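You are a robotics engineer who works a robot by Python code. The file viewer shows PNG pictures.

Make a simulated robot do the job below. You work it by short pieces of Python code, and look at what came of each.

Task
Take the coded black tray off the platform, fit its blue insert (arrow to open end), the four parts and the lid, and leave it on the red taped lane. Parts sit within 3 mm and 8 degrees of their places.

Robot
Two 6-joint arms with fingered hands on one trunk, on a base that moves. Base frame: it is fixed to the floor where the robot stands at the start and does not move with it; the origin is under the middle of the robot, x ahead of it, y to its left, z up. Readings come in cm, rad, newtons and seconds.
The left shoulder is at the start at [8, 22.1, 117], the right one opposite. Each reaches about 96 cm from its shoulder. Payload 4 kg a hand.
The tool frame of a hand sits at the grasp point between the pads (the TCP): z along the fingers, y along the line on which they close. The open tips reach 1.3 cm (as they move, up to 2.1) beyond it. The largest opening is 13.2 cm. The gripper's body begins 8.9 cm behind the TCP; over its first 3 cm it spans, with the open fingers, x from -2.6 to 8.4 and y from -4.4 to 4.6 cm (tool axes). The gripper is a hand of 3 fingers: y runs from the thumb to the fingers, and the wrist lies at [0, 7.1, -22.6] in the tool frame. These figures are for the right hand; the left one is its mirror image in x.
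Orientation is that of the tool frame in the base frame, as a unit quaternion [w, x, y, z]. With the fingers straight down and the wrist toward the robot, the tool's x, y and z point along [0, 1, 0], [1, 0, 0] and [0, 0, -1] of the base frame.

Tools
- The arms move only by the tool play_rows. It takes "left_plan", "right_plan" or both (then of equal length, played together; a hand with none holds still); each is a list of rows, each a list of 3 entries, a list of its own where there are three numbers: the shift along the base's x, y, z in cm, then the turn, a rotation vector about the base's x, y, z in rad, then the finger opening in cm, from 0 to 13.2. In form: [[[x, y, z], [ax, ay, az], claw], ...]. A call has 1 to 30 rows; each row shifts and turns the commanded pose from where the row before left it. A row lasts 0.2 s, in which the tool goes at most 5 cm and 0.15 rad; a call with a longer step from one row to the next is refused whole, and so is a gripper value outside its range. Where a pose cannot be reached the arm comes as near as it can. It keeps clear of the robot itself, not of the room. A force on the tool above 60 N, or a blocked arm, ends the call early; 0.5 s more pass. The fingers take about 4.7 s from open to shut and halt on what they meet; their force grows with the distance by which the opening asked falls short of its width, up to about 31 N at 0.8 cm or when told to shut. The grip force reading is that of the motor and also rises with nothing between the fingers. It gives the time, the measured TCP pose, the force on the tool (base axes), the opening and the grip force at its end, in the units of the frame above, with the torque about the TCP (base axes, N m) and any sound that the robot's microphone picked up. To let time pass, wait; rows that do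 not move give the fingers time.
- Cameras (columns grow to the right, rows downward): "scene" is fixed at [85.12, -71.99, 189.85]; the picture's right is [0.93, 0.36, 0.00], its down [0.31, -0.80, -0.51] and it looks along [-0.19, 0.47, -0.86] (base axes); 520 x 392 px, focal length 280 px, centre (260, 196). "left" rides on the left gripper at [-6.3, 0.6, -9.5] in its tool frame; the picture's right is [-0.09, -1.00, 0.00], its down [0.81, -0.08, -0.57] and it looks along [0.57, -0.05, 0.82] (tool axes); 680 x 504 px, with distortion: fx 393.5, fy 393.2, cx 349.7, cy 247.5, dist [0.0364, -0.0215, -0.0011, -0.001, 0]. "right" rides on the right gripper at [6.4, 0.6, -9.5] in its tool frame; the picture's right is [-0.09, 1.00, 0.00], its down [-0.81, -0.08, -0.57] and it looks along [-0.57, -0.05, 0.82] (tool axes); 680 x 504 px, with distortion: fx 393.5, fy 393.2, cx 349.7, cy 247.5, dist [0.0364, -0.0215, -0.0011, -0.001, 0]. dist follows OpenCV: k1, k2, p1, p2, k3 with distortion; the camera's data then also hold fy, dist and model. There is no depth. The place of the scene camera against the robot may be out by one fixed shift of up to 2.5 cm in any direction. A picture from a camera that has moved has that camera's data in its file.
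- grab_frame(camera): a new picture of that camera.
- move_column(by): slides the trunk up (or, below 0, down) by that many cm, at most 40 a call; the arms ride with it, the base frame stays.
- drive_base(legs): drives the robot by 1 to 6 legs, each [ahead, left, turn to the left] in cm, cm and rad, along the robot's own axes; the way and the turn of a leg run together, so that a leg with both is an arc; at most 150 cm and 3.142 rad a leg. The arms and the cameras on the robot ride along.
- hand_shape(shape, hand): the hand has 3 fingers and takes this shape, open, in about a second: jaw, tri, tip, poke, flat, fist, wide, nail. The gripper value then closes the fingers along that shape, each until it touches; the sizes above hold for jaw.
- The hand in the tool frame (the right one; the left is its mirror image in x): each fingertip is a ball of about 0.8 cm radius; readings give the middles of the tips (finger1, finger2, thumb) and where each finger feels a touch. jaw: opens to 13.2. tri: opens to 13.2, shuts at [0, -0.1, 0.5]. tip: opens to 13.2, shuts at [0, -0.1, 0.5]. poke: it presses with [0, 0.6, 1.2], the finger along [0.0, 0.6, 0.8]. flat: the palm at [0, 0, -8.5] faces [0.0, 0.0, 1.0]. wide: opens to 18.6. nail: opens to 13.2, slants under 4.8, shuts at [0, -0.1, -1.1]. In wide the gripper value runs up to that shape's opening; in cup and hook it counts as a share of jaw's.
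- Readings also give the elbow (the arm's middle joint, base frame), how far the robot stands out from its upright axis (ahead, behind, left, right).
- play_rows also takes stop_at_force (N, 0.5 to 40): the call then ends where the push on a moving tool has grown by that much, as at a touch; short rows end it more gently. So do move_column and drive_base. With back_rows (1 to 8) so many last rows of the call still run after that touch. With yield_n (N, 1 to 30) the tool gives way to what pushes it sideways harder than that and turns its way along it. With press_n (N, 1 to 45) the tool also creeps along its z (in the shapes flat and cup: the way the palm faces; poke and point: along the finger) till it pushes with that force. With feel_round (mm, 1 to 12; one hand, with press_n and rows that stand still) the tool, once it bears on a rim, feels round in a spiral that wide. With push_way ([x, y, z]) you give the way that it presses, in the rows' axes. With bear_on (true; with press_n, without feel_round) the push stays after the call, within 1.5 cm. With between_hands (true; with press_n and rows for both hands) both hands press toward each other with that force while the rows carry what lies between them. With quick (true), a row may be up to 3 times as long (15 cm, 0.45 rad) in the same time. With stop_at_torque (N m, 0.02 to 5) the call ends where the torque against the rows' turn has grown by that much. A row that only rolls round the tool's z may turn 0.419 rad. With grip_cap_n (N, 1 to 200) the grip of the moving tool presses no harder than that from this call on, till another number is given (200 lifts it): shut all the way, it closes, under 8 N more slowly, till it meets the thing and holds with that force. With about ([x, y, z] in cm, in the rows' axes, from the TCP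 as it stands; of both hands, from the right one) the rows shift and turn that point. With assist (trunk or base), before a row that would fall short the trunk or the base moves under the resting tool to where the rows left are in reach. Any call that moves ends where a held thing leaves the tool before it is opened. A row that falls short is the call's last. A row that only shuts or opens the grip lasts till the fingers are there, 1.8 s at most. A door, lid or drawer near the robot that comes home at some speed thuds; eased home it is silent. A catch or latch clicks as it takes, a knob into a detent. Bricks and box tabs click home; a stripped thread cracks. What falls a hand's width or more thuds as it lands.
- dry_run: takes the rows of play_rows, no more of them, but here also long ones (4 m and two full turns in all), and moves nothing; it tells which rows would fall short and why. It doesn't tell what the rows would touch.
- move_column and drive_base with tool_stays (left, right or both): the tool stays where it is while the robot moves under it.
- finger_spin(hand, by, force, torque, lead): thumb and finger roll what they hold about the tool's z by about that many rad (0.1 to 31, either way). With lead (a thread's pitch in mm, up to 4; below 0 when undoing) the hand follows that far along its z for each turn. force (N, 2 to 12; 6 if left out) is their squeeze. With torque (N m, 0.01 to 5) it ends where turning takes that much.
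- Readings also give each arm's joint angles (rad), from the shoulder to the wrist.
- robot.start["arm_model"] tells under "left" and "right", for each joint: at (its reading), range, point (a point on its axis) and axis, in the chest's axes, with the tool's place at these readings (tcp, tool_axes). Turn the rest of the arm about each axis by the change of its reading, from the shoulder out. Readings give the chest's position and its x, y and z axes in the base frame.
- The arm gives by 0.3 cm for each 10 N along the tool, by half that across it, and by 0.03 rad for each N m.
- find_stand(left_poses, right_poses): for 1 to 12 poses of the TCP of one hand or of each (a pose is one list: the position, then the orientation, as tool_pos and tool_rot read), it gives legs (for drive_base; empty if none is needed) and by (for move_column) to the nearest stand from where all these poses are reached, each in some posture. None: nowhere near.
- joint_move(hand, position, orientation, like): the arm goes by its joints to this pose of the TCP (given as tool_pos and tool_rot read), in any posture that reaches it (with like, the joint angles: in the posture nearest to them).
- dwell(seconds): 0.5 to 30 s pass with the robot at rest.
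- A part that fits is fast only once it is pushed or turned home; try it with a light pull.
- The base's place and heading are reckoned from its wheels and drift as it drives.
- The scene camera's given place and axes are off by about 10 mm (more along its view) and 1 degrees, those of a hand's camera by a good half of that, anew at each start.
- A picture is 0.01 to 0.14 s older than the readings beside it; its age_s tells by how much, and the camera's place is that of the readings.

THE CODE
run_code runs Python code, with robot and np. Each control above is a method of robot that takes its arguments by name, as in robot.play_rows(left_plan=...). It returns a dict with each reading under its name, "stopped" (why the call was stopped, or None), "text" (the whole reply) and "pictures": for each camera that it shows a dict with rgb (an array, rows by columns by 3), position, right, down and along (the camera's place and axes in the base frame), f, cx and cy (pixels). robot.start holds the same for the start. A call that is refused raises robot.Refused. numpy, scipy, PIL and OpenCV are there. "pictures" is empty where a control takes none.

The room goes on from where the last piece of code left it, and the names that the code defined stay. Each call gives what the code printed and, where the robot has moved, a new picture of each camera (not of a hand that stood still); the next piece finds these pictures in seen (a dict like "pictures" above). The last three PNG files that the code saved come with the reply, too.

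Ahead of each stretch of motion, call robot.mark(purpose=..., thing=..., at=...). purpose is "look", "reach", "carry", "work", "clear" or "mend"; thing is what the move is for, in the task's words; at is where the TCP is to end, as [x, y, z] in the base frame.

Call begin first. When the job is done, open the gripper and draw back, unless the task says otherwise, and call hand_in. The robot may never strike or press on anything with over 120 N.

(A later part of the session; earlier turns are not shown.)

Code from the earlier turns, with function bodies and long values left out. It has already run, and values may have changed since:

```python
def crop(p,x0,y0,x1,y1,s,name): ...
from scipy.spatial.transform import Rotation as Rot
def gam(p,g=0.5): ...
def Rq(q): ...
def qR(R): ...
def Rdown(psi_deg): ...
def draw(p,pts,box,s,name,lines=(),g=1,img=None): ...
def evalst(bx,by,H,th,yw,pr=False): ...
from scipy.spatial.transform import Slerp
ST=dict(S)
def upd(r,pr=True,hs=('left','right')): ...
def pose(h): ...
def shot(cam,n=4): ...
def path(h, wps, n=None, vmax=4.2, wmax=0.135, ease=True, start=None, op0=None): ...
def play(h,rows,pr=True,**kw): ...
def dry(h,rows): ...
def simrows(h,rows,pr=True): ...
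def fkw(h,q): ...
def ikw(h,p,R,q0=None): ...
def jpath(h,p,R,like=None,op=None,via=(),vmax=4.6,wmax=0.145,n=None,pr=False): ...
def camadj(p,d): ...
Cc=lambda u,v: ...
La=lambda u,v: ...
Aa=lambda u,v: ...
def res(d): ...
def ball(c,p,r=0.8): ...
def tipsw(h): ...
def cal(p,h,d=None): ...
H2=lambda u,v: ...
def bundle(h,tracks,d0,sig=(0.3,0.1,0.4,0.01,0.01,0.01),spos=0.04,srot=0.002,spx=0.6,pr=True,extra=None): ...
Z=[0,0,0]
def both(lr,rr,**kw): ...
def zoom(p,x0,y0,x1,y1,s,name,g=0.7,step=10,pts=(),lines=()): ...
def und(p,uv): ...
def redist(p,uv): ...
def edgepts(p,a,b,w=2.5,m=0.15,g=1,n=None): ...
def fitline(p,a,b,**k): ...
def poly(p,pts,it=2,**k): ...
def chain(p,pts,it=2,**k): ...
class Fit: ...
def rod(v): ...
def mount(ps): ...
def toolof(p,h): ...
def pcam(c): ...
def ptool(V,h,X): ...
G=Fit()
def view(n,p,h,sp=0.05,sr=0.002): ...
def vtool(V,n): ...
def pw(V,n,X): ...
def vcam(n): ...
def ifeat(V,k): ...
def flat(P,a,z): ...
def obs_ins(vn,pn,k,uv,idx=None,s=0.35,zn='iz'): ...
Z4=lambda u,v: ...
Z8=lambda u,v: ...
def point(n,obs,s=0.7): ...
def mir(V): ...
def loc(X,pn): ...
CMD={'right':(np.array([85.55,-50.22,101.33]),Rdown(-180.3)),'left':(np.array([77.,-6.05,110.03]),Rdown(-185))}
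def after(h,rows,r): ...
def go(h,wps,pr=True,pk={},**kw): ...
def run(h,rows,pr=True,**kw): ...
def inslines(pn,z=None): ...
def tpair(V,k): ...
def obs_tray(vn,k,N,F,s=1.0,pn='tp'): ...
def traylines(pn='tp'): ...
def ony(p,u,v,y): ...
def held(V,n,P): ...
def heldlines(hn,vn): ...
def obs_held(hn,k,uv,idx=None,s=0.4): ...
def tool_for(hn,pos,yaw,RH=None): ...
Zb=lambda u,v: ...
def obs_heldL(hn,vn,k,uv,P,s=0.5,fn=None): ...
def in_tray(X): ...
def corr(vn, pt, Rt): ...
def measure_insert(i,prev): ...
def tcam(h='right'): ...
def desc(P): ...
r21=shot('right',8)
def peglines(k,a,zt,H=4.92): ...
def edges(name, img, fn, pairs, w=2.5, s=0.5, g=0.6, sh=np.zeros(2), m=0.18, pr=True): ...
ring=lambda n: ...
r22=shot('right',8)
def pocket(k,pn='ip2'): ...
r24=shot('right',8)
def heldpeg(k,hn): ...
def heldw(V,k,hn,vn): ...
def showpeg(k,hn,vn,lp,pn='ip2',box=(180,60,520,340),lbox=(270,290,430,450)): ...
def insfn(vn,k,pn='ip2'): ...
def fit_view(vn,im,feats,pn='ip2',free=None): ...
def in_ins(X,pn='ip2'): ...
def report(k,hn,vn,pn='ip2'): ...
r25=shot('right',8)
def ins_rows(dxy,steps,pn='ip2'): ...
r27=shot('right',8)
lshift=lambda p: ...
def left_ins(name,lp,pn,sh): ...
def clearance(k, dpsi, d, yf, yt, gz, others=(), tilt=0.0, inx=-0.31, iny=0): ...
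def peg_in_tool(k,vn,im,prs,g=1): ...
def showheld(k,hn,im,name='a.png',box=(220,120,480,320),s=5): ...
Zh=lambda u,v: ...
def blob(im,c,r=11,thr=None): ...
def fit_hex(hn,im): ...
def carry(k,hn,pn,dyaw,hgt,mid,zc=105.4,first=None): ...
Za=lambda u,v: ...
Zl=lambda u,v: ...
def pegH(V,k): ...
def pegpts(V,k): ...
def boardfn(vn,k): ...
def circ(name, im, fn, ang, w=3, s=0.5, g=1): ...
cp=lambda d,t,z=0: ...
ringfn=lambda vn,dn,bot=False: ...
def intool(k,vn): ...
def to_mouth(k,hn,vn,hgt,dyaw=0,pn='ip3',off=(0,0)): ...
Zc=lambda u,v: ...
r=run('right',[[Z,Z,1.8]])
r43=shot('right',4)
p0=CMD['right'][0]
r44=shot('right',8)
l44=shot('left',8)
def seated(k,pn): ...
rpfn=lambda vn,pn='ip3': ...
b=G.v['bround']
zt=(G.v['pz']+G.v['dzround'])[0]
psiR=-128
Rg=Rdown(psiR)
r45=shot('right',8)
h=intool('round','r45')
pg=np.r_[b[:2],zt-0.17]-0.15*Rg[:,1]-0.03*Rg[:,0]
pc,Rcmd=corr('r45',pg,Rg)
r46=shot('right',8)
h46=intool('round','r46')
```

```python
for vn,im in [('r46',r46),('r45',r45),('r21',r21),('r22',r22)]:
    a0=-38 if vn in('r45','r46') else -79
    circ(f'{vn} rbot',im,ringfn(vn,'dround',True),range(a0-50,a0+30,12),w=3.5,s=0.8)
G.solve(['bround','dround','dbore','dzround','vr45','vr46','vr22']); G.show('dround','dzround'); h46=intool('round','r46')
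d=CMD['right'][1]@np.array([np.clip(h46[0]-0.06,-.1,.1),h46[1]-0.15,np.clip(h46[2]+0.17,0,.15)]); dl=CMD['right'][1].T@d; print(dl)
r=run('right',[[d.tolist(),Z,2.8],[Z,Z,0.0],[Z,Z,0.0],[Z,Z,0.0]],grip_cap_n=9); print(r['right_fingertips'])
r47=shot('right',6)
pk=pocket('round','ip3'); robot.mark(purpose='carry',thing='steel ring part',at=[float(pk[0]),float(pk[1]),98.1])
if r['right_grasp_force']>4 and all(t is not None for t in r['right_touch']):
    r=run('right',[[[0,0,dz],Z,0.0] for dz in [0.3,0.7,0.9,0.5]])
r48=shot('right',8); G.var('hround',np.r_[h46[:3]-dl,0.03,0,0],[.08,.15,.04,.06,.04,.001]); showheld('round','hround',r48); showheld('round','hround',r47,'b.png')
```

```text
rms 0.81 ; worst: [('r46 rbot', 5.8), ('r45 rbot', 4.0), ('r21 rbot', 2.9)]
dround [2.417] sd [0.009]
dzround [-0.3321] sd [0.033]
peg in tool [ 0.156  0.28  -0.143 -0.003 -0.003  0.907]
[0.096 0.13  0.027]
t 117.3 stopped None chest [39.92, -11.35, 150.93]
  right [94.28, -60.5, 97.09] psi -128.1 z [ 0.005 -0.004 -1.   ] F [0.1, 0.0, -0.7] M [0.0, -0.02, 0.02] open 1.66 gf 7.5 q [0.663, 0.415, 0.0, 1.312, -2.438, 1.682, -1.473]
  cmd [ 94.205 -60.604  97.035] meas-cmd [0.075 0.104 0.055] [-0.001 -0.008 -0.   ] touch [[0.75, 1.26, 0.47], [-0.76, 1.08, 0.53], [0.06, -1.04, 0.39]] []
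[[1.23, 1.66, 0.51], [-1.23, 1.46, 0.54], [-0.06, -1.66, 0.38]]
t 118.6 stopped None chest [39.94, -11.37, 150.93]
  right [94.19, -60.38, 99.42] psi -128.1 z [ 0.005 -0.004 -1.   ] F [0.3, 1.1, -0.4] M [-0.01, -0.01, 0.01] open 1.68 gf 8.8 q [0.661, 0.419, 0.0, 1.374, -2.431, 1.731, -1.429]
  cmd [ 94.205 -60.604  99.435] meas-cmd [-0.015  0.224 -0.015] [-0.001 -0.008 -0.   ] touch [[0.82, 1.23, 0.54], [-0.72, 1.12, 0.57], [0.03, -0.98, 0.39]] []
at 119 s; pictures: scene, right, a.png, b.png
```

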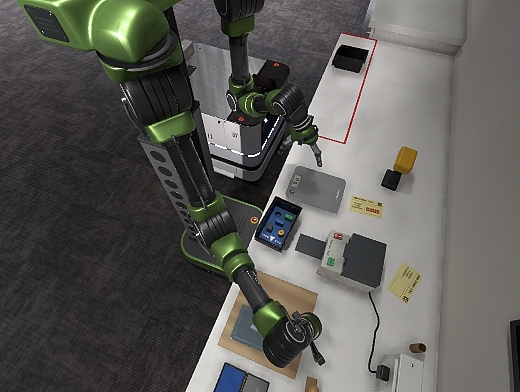

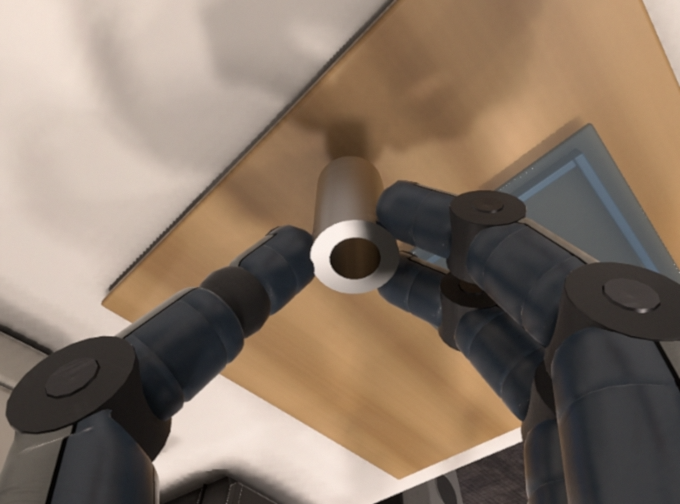

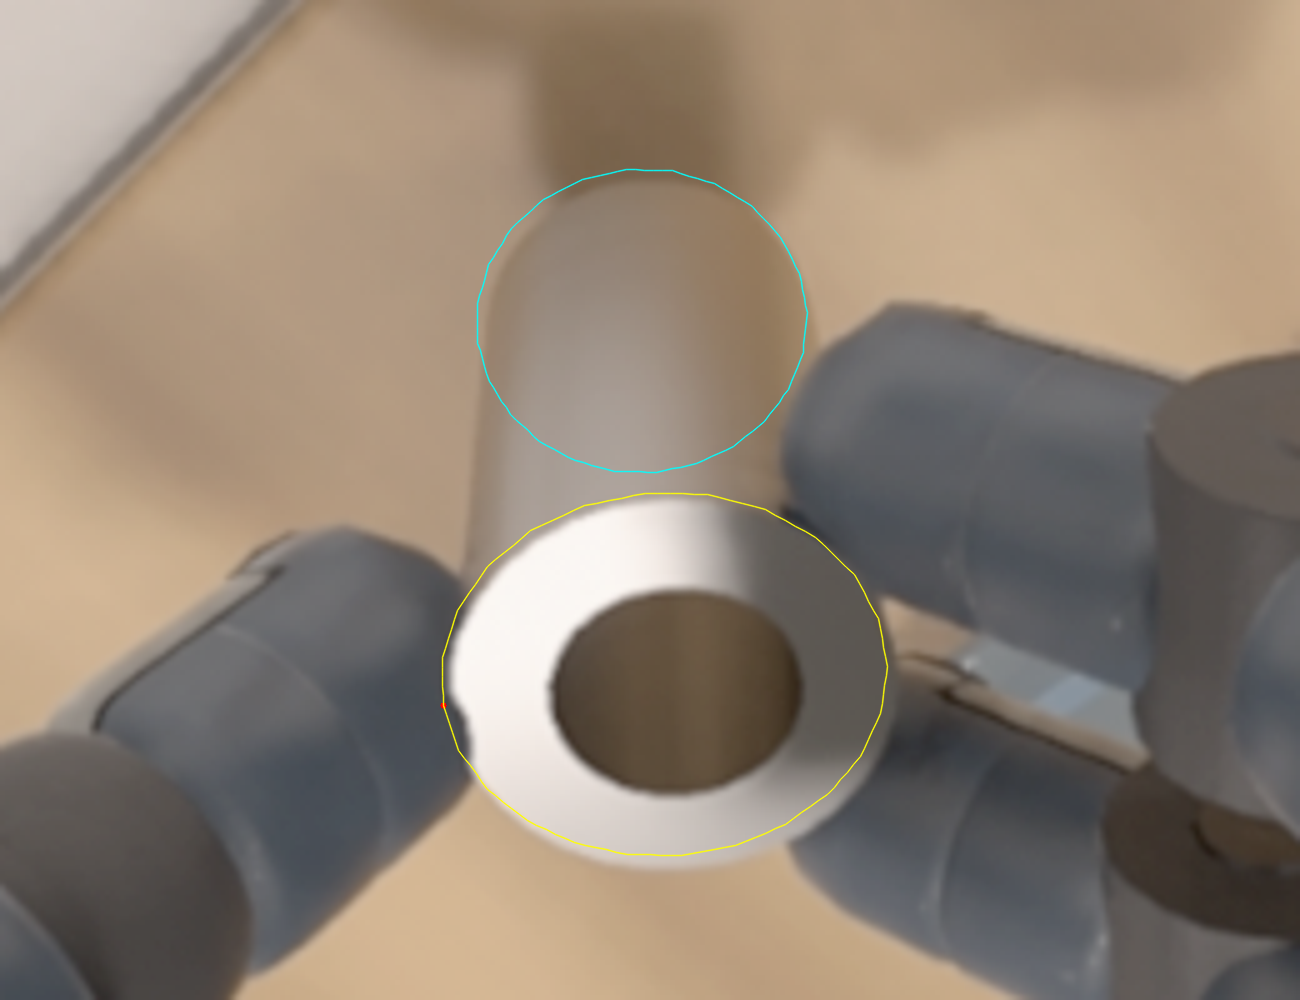

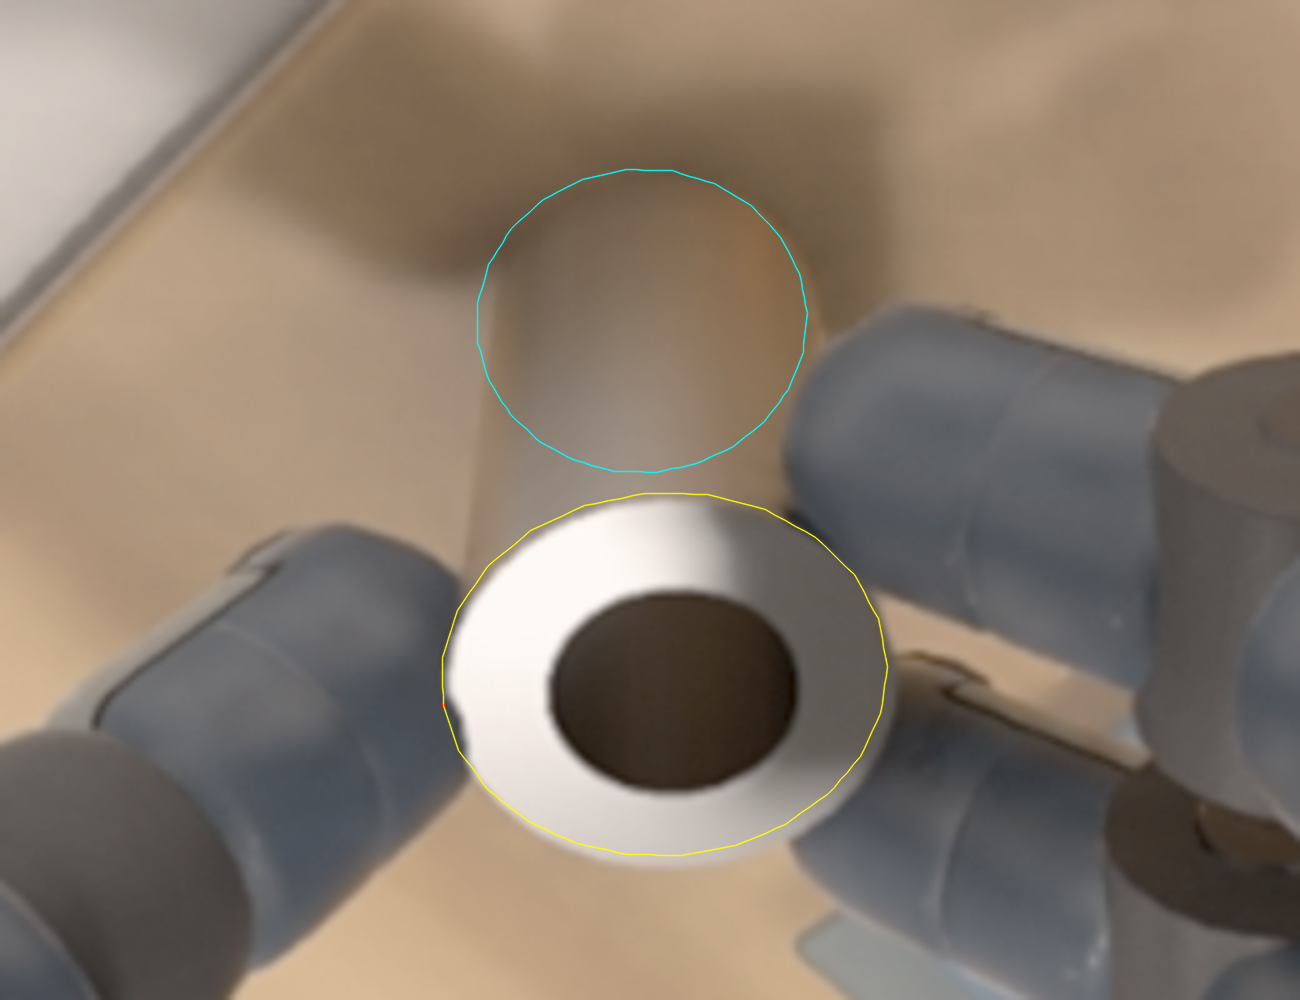

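```python
hrfn=lambda hn,dn,bot=False:(lambda V,t:ptool(V,'right',held(V,hn,cp(V[dn],t,-pegH(V,'round') if bot else 0))))
def fit_ring(hn,im,botang=range(-160,-20,12)):
    for w in (4,2.2):
        fs=[circ(hn+' top',im,hrfn(hn,'dround'),range(30,340,22),w=w),circ(hn+' bore',im,hrfn(hn,'dbore'),range(0,360,24),w=w),circ(hn+' bot',im,hrfn(hn,'dround',True),botang,w=w)]; G.solve([hn],w<3)
    G.show(hn); return fs
fit_ring('hround',r48)
zc0=ST['chest position'][2]; r=upd(robot.move_column(by=5.5)); CMD['right']=(CMD['right'][0]+[0,0,5.5],CMD['right'][1]); CMD['left']=(CMD['left'][0]+[0,0,5.5],CMD['left'][1]); print(pose('right')[0]-CMD['right'][0])
DY=np.radians(31); P_=pocket('round','ip3'); pt,Rt=tool_for('hround',P_+[0,0,2.6+pegH(G.v,'round')],G.v['ip3'][2]+DY); pt=pt+[0.07,0,0]
p0,R0=CMD['right']; S_=Slerp([0,1],Rot.from_matrix([R0,Rt])); f=lambda t:S_(t).as_matrix()
rows=path('right',[((85,-44,105),f(0.3),0),(np.r_[pt[:2]+[0.4,-1.0],104.6],f(0.93),0),(np.r_[pt[:2],102.9],Rt,0),(pt,Rt,0)],start=CMD['right'],vmax=2.8,wmax=0.125)
m=simrows('right',rows); t=robot.dry_run(right_plan=rows)['text']; print(t)
if m>0.015 and t.startswith('every'):
    run('right',rows); r49=shot('right',8); l49=shot('left',8); view('r49',r49,'right',0.1,0.003); view('l49',l49,'left',0.1,0.003)
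    W=heldw(G.v,'round','hround','r49'); L=[np.r_[W[:24],W[:1]],np.r_[W[24:],W[24:25]]]
    draw(vcam('r49'),[],(0,0,680,400),2.5,'a.png',lines=L+inslines('ip3',G.v['iz2'])[:5],g=0.55)
    draw(vcam('l49'),[],(260,230,440,410),6,'b.png',lines=L+inslines('ip3',G.v['iz2'])[4:5]+seated('sq','ip3')+seated('hex','ip3'),g=0.5)
```

```text
rms 0.43 ; worst: []
hround [0.0356, 0.2064, -0.233, 0.0325, -0.0123, -0.0] sd [0.014, 0.004, 0.02, 0.002, 0.002, 0.001]
t 119.8 stopped None chest [39.9, -11.45, 156.49]
  left [76.97, -6.11, 115.51] psi 174.9 z [ 0.006 -0.    -1.   ] F [-0.1, 0.9, 0.0] M [-0.02, 0.02, 0.01] open 13.17 gf 0.1 q [-0.639, -0.134, 0.0, 2.412, -0.346, -1.646, -2.735]
  right [94.29, -60.5, 104.72] psi -128.1 z [ 0.005 -0.004 -1.   ] F [0.1, 0.6, -1.1] M [0.01, 0.0, -0.02] open 1.68 gf 9.4 q [0.661, 0.419, 0.0, 1.37, -2.433, 1.73, -1.431]
[ 0.085  0.104 -0.215]
margins [0.27, 0.24, 0.21, 0.18, 0.15, 0.13, 0.12, 0.1, 0.08, 0.06, 0.05, 0.04, 0.04, 0.04, 0.04, 0.03, 0.06, 0.08] q end [-0.14 -0.2   2.02 -2.45  1.92 -1.64] elbow [ 44. -34. 119.]
every row is in reach
right fingertips at the last pose, as now bent (base frame): [[77.0, -24.2, 100.8], [74.7, -25.0, 100.7], [74.6, -21.7, 100.8]]
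t 124.3 stopped None chest [39.86, -11.3, 156.52]
  right [75.16, -22.97, 101.15] psi -66.1 z [ 0.026 -0.017 -1.   ] F [-0.1, 0.5, -1.4] M [-0.04, 0.0, -0.03] open 1.74 gf 9.1 q [-0.141, -0.209, 0.0, 2.039, -2.443, 1.925, -1.632]
  cmd [ 75.251 -23.217 101.268] meas-cmd [-0.091  0.247 -0.118] [ 0.008 -0.002 -0.006] touch [[0.83, 1.13, 0.58], [-0.7, 1.02, 0.44], [0.03, -0.98, 0.37]] []
at 124 s; pictures: scene, right, left, a.png, b.png
```

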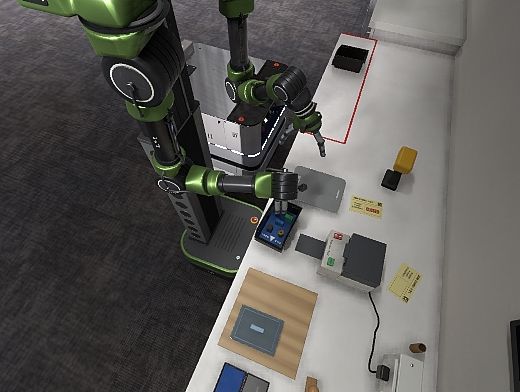

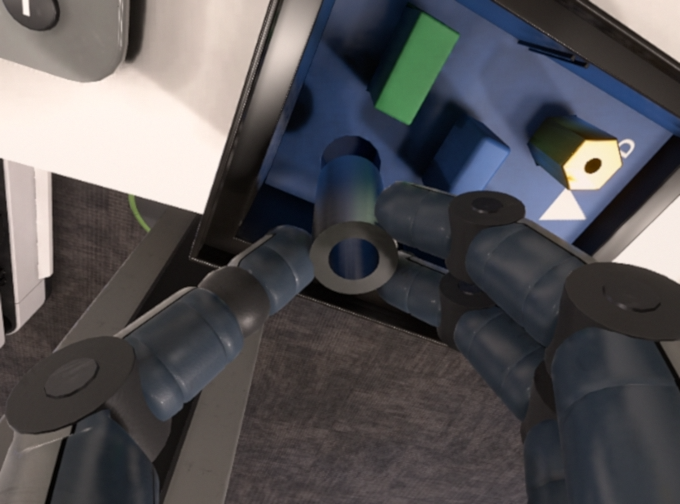

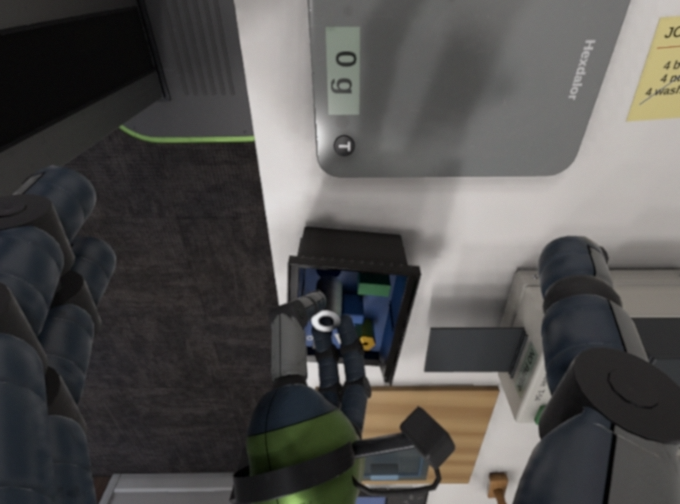

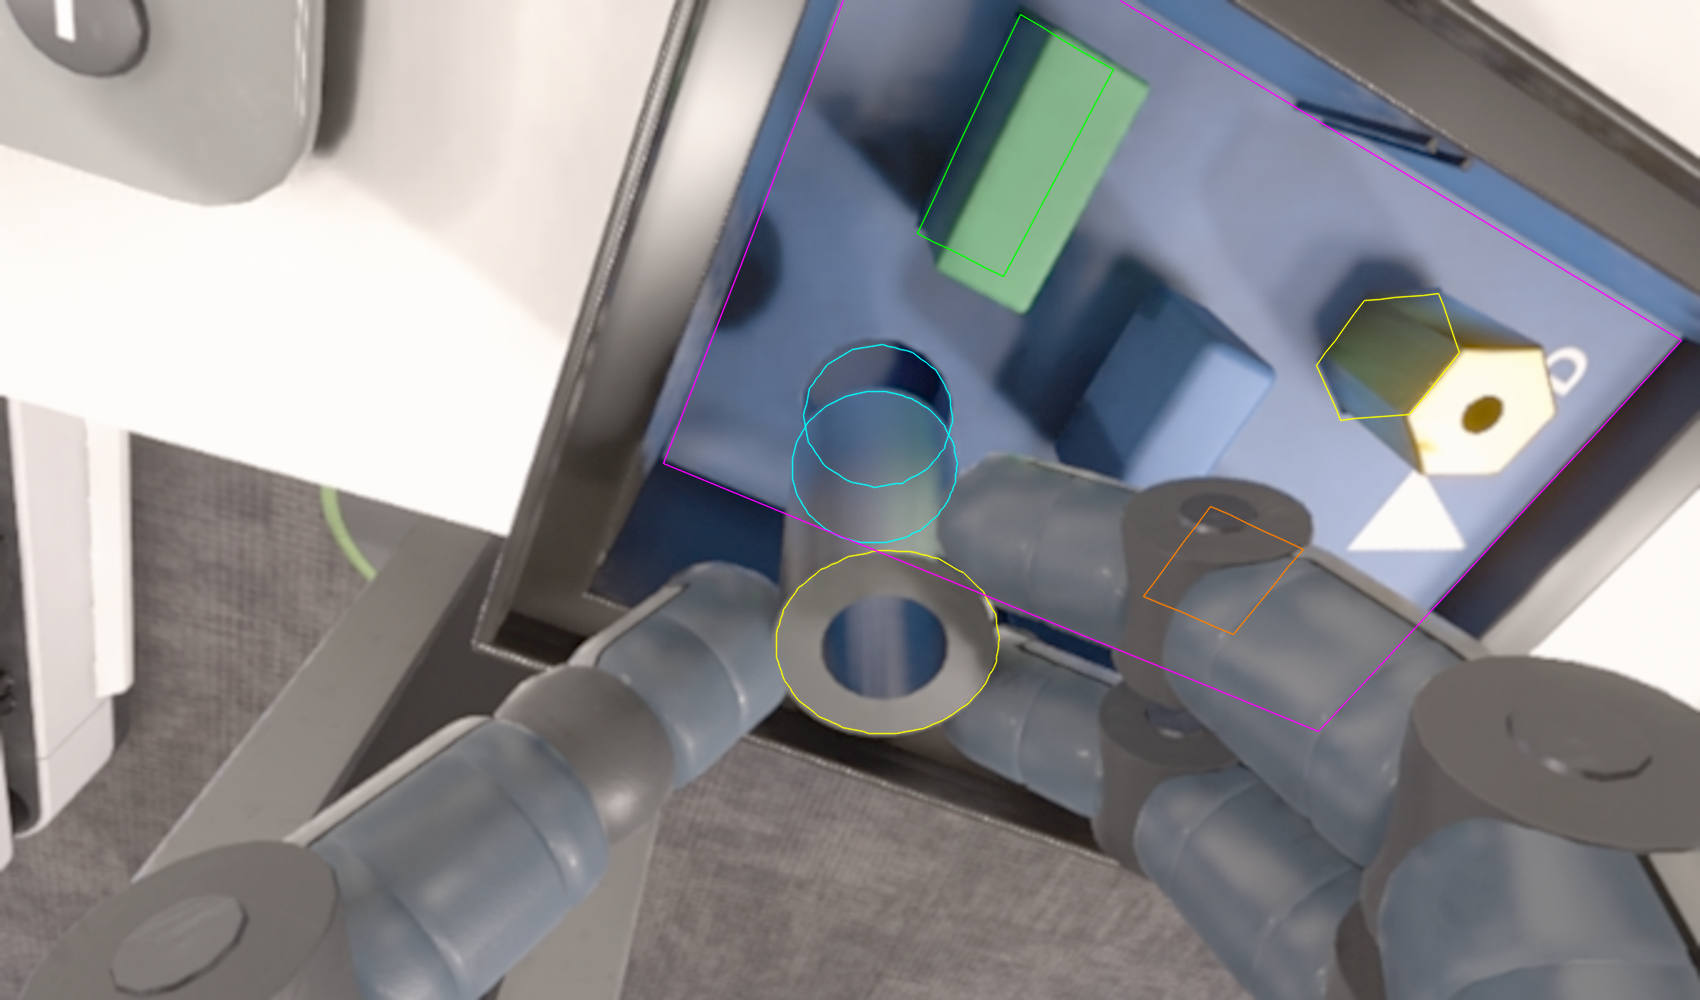

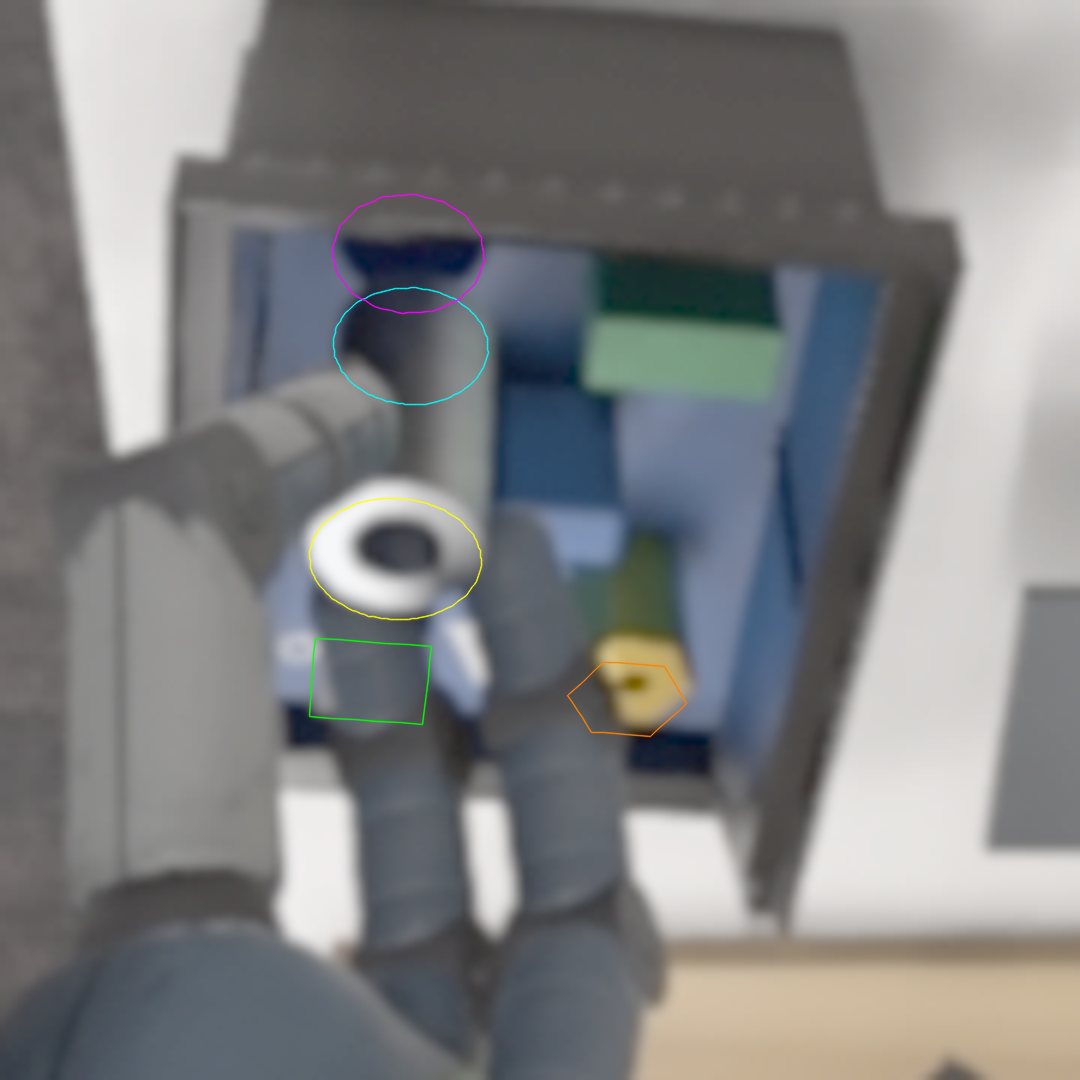

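```python
fs=fit_view('r49',r49,{'arrow':[(0,1,0.2,1),(1,2),(2,0,0,0.8)],'out':[(3,0,0.05,0.8),(1,2,0.05,0.65),(2,3,0.82,1),(0,1,0.65,1)]},'ip3')
G.add('r49 hexin',lambda V:(pw(V,'r49',V['Phexin'])[0]-[1482/2.5-.3,414/2.5-.3])/0.6)
f=circ('r49 iround',r49,rpfn('r49'),range(-130,10,14)); G.solve(['vr49']); print(f(G.v).round(1)); G.show('vr49')
G.var('hround2',G.v['hround'],[.03,.05,.03,.03,.02,.001]); fit_ring('hround2',r49); report('round','hround2','r49','ip3')
pc,Rcmd=to_mouth('round','hround2','r49',0.25,DY); print(pc-CMD['right'][0])
go('right',[(pc,Rcmd,0)],pk=dict(n=4))
r50=shot('right',8); l50=shot('left',8); view('r50',r50,'right',0.1,0.003); G.v['vr50']=G.v['vr49']*0.6
fs=fit_view('r50',r50,{'out':[(3,0,0.05,0.8),(0,1,0.65,0.9),(2,3,0.85,1)]},'ip3')
W=heldw(G.v,'round','hround2','r50'); L=[np.r_[W[:24],W[:1]],np.r_[W[24:],W[24:25]]]
draw(vcam('r50'),[G.v['Phexin']],(0,0,680,400),2.5,'a.png',lines=L+inslines('ip3',G.v['iz2'])[:5],g=0.55); zoom(r50,295,130,405,210,10,'b.png',g=0.5)
report('round','hround2','r50','ip3')
```

```text
rms 0.55 ; worst: []
rms 0.73 ; worst: [('r49 iout', 2.3)]
[-0.9 -1.1 -0.4 -0.8  0.2 -0.2  0.5  1.4  0.9  0.8]
vr49 [-0.0796, -0.0606, 0.0054, 0.0022, 0.0004, -0.0007] sd [0.021, 0.017, 0.024, 0.002, 0.003, 0.001]
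rms 0.52 ; worst: []
hround2 [0.0309, 0.1712, -0.2549, 0.0214, 0.0001, 0.0] sd [0.012, 0.004, 0.017, 0.003, 0.002, 0.001]
bottom vs pocket [ 0.162 -0.109  2.576] tilt deg [-0.38  1.03] yaw 30.6
[-0.044 -0.129 -2.324]
t 125.5 stopped None chest [39.86, -11.3, 156.52]
  right [75.17, -23.21, 99.0] psi -65.6 z [ 0.007 -0.023 -1.   ] F [0.2, -0.1, -0.1] M [0.0, -0.02, 0.04] open 1.74 gf 8.6 q [-0.138, -0.204, 0.0, 1.967, -2.457, 1.899, -1.674]
  cmd [ 75.207 -23.346  98.943] meas-cmd [-0.037  0.136  0.057] [ 0.006 -0.002 -0.005] touch [[0.75, 1.03, 0.48], [-0.74, 0.95, 0.51], [0.1, -1.01, 0.36]] []
rms 0.27 ; worst: []
bottom vs pocket [-0.08  -0.006  0.309] tilt deg [ 0.21 -0.02] yaw 31.23
at 126 s; pictures: scene, right, a.png, b.png
```

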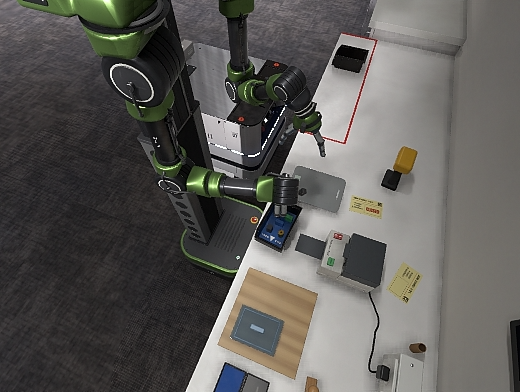

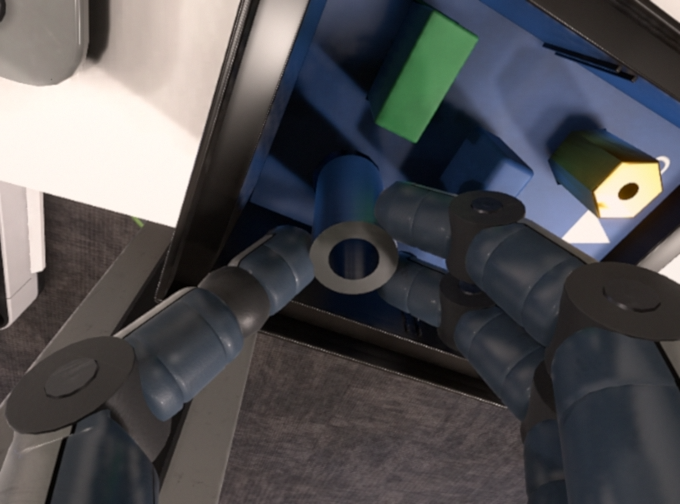

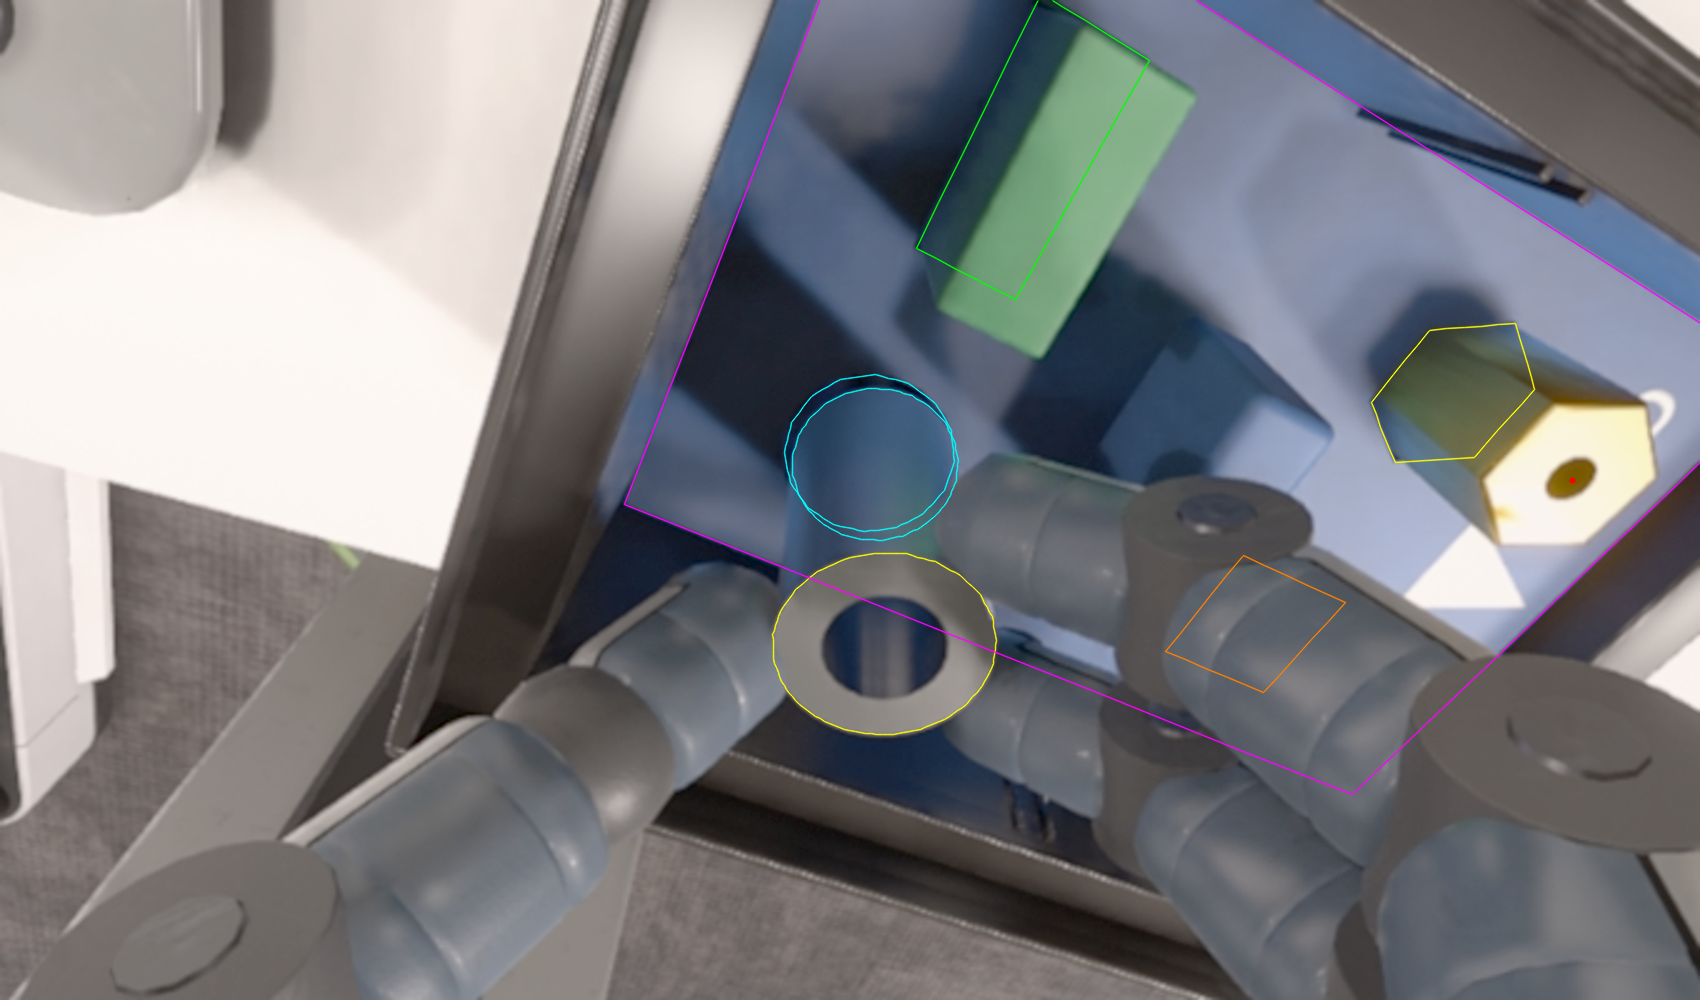

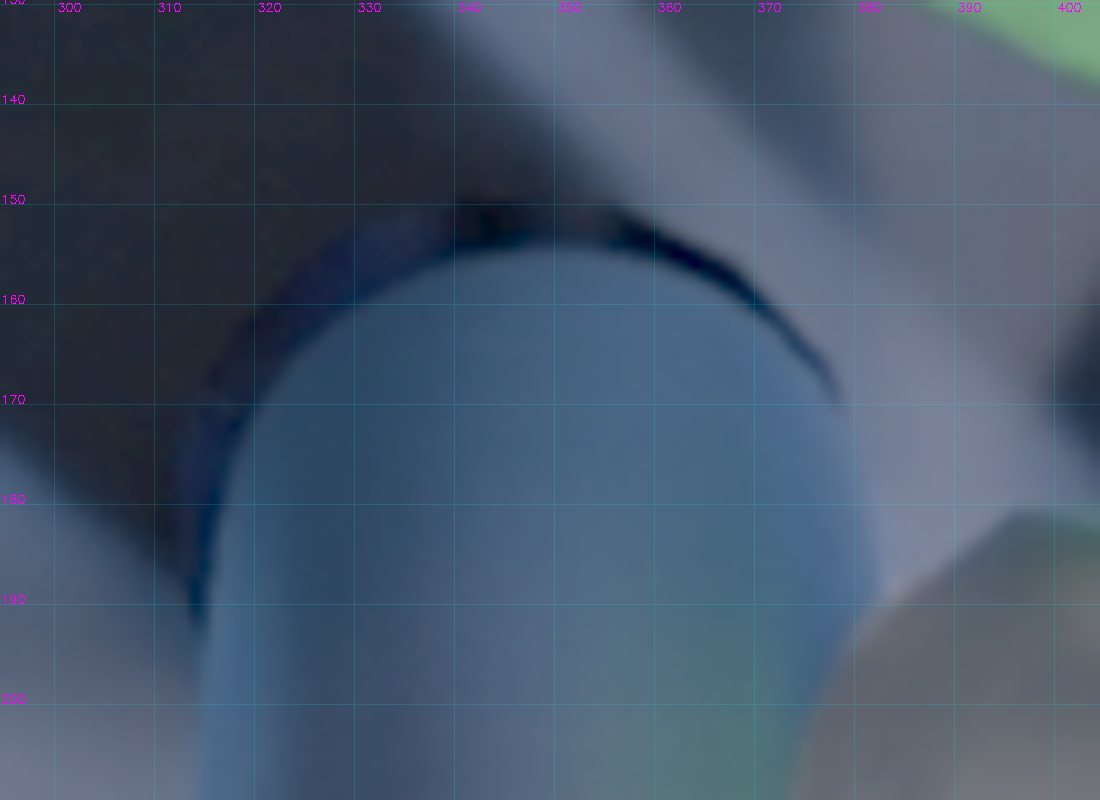

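```python
G.add('r50 hexin',lambda V:(pw(V,'r50',V['Phexin'])[0]-[1570/2.5-.3,478/2.5-.3])/0.6)
edges('r50 iarrow',r50,insfn('r50','arrow','ip3'),[(0,1,0.3,1),(1,2,0,0.8),(2,0,0.2,0.8)],s=0.35,g=1)
f=circ('r50 iround',r50,rpfn('r50'),range(-115,30,10),w=1.6,g=0.5); G.solve(['vr50']); print(f(G.v).round(1))
G.var('hround3',G.v['hround2'],[.01,.02,.01,.01,.01,.001])
f=circ('hround3 bot',r50,hrfn('hround3','dround',True),range(-140,0,10),w=1.8); circ('hround3 top',r50,hrfn('hround3','dround'),range(30,340,22)); G.solve(['hround3']); print(f(G.v).round(1))
bot=report('round','hround3','r50','ip3')
if np.hypot(*bot[:2])<0.16:
    z0=CMD['right'][0][2]
    r=run('right',ins_rows(-bot[:2],[0.08,0.12,0.14,0.16,0.18,0.14],'ip3'),stop_at_force=3); print('went',z0-CMD['right'][0][2])
    r51=shot('right',8); l51=shot('left',8); view('r51',r51,'right',0.1,0.003); G.v['vr51']=G.v['vr50']*0.6
    fs=fit_view('r51',r51,{'out':[(3,0,0.05,0.8),(0,1,0.65,0.85),(2,3,0.85,1)],'arrow':[(0,1,0.4,1),(1,2,0,0.7)]},'ip3')
    W=heldw(G.v,'round','hround3','r51'); L=[np.r_[W[:24],W[:1]]]
    draw(vcam('r51'),[G.v['Phexin']],(150,0,680,400),3,'a.png',lines=L+inslines('ip3',G.v['iz2'])[:5],g=0.55); report('round','hround3','r51','ip3')
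```

```text
rms 0.75 ; worst: []
[-0.8 -1.1 -1.1 -1.1  1.3  0.5  0.9  1.6]
rms 0.55 ; worst: [('hround3 top', 2.4)]
[-0.4  0.3  0.3  0.2  0.   0.2 -0.1  0.2  0.4  0.1 -0.2 -0.5  0.2]
bottom vs pocket [-0.074 -0.028  0.341] tilt deg [0.   0.08] yaw 31.07
t 127.4 stopped None chest [39.86, -11.29, 156.52]
  right [75.14, -23.25, 98.01] psi -65.6 z [ 0.007 -0.023 -1.   ] F [0.8, -0.8, -1.1] M [-0.04, -0.01, 0.0] open 1.72 gf 9.1 q [-0.141, -0.206, 0.0, 1.941, -2.463, 1.874, -1.688]
  cmd [ 75.188 -23.269  98.043] meas-cmd [-0.048  0.019 -0.033] [ 0.006 -0.002 -0.005] touch [[0.76, 1.04, 0.46], [-0.89, 1.04, 0.48], [0.03, -1.13, 0.4]] []
went 0.9000000000000057
rms 1.62 ; worst: [('prior vr51', 5.1)]
bottom vs pocket [-0.004  0.039 -0.746] tilt deg [-0.66 -0.14] yaw 31.65
at 127 s; pictures: scene, right, a.png
```

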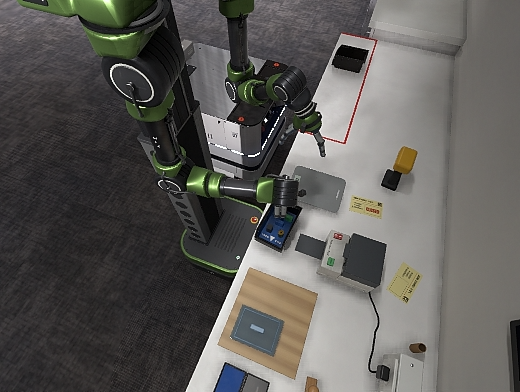

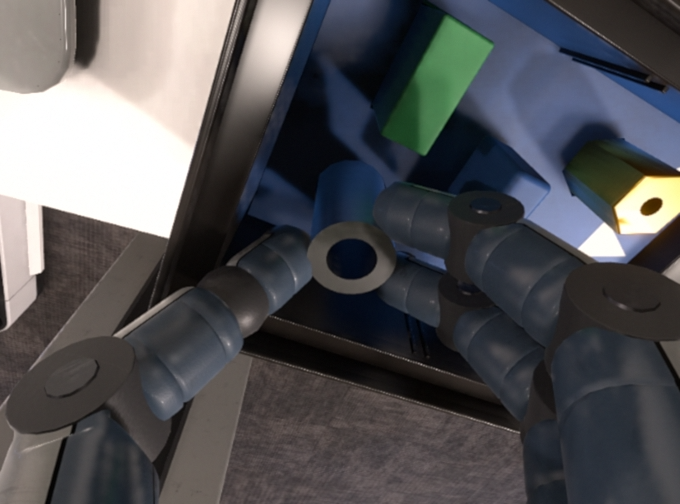

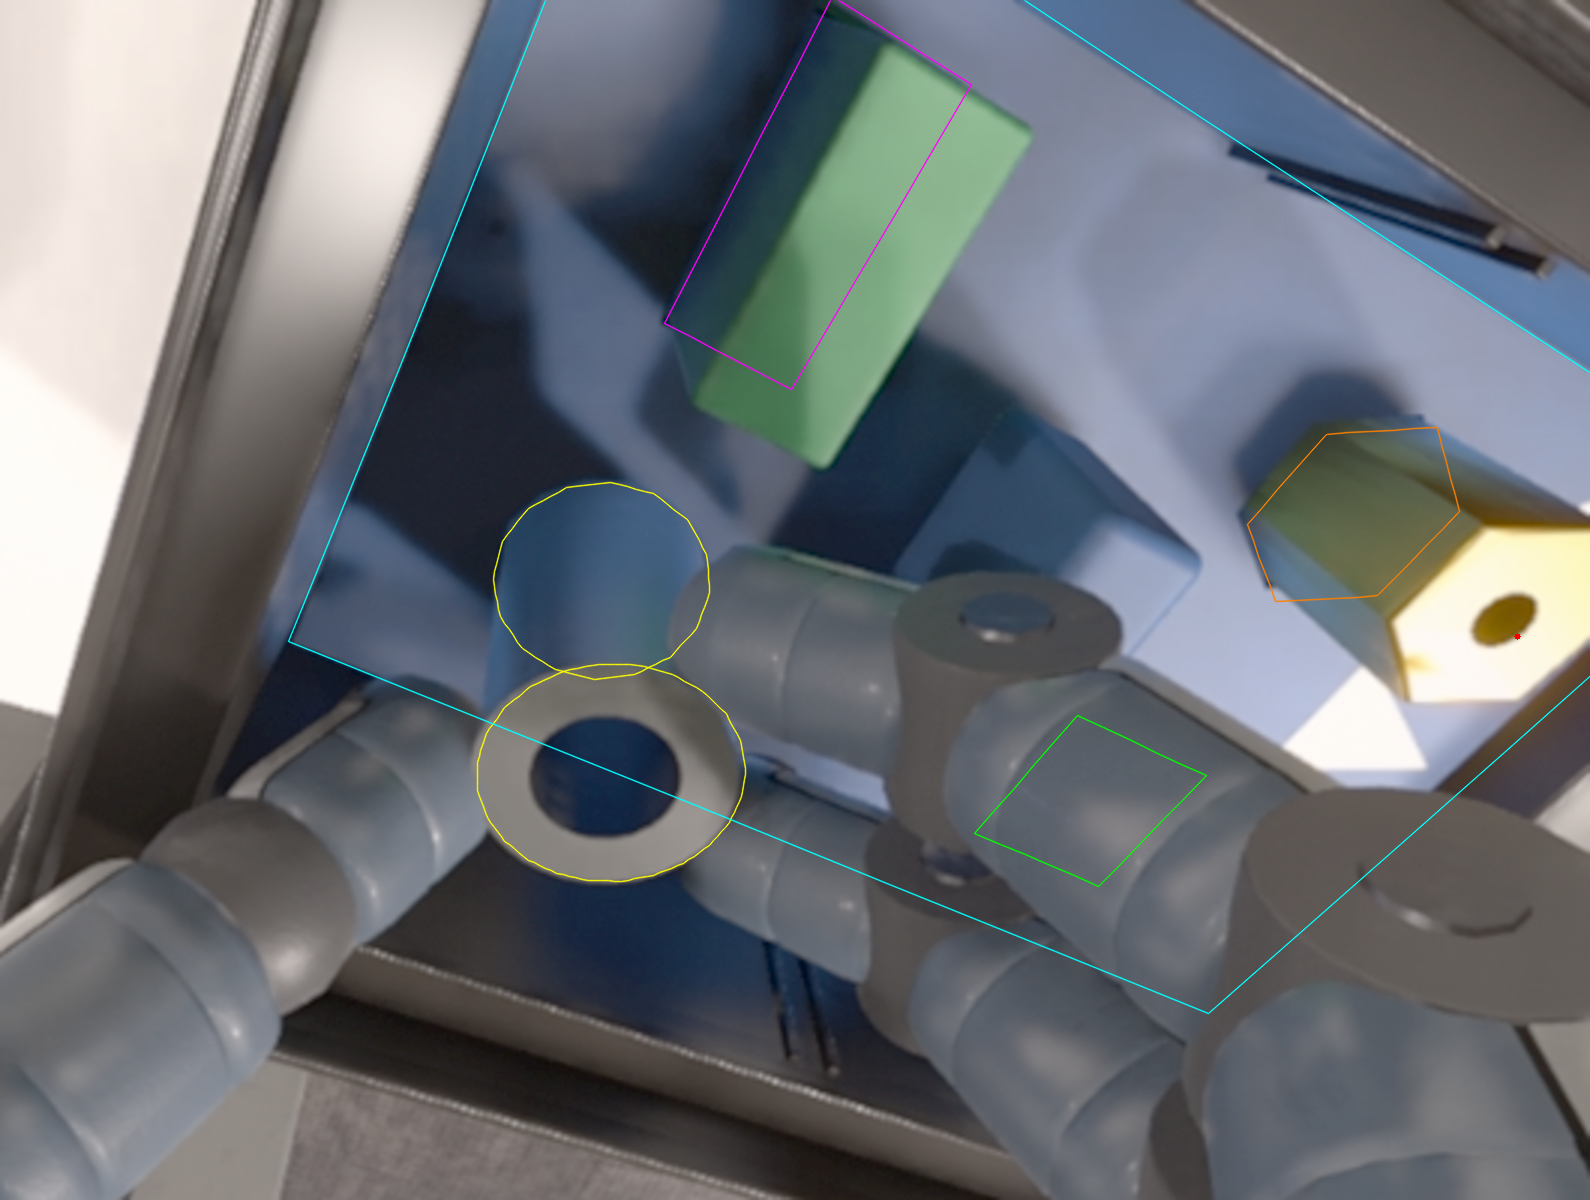

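```python
G.terms=[t for t in G.terms if not t[0].startswith('r51')]
robot.mark(purpose='clear',thing='steel ring part',at=[76,-25,102.6])
r=run('right',[[Z,Z,2.35]]); r52=shot('right',4); crop(gam(r52,0.55),180,60,520,340,3,'c.png')
p0=CMD['right'][0]
go('right',[(p0+[0,-0.05,1.8],None,2.35),(p0+[0.8,-2.2,4.7],-76,3.2)],pk=dict(vmax=1.7))
r53=shot('right',8); l53=shot('left',8); view('r53',r53,'right',0.1,0.003); view('l53',l53,'left',0.15,0.004)
SE=lambda pn:sum([seated(k,pn) for k in ['rect','sq','hex','round']],[])
draw(vcam('r53'),[],(0,0,680,400),2.5,'a.png',lines=SE('ip3')+inslines('ip3',G.v['iz2'])[:1],g=0.55)
draw(vcam('l53'),[],(260,230,440,410),6,'b.png',lines=SE('ip3'),g=0.5)
```

```text
t 128.6 stopped None chest [39.85, -11.31, 156.52]
  right [75.12, -23.26, 98.03] psi -65.6 z [ 0.007 -0.023 -1.   ] F [0.0, -2.1, -0.2] M [-0.03, 0.03, -0.01] open 2.35 gf 0.0 q [-0.141, -0.206, 0.0, 1.941, -2.463, 1.876, -1.688]
  cmd [ 75.188 -23.269  98.043] meas-cmd [-0.068  0.009 -0.013] [ 0.006 -0.002 -0.005] touch [None, None, [0.38, -3.51, -0.42]] []
t 130.0 stopped None chest [39.86, -11.3, 156.52]
  right [75.92, -25.25, 102.83] psi -76.2 z [ 0.001  0.008 -1.   ] F [0.7, -0.7, 0.4] M [-0.01, 0.01, 0.01] open 3.32 gf 0.0 q [-0.033, -0.209, 0.0, 2.075, -2.4, 1.925, -1.532]
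  cmd [ 75.988 -25.469 102.743] meas-cmd [-0.068  0.219  0.087] [ 0.008 -0.001 -0.004] touch None []
at 130 s; pictures: scene, right, c.png, a.png, b.png
```

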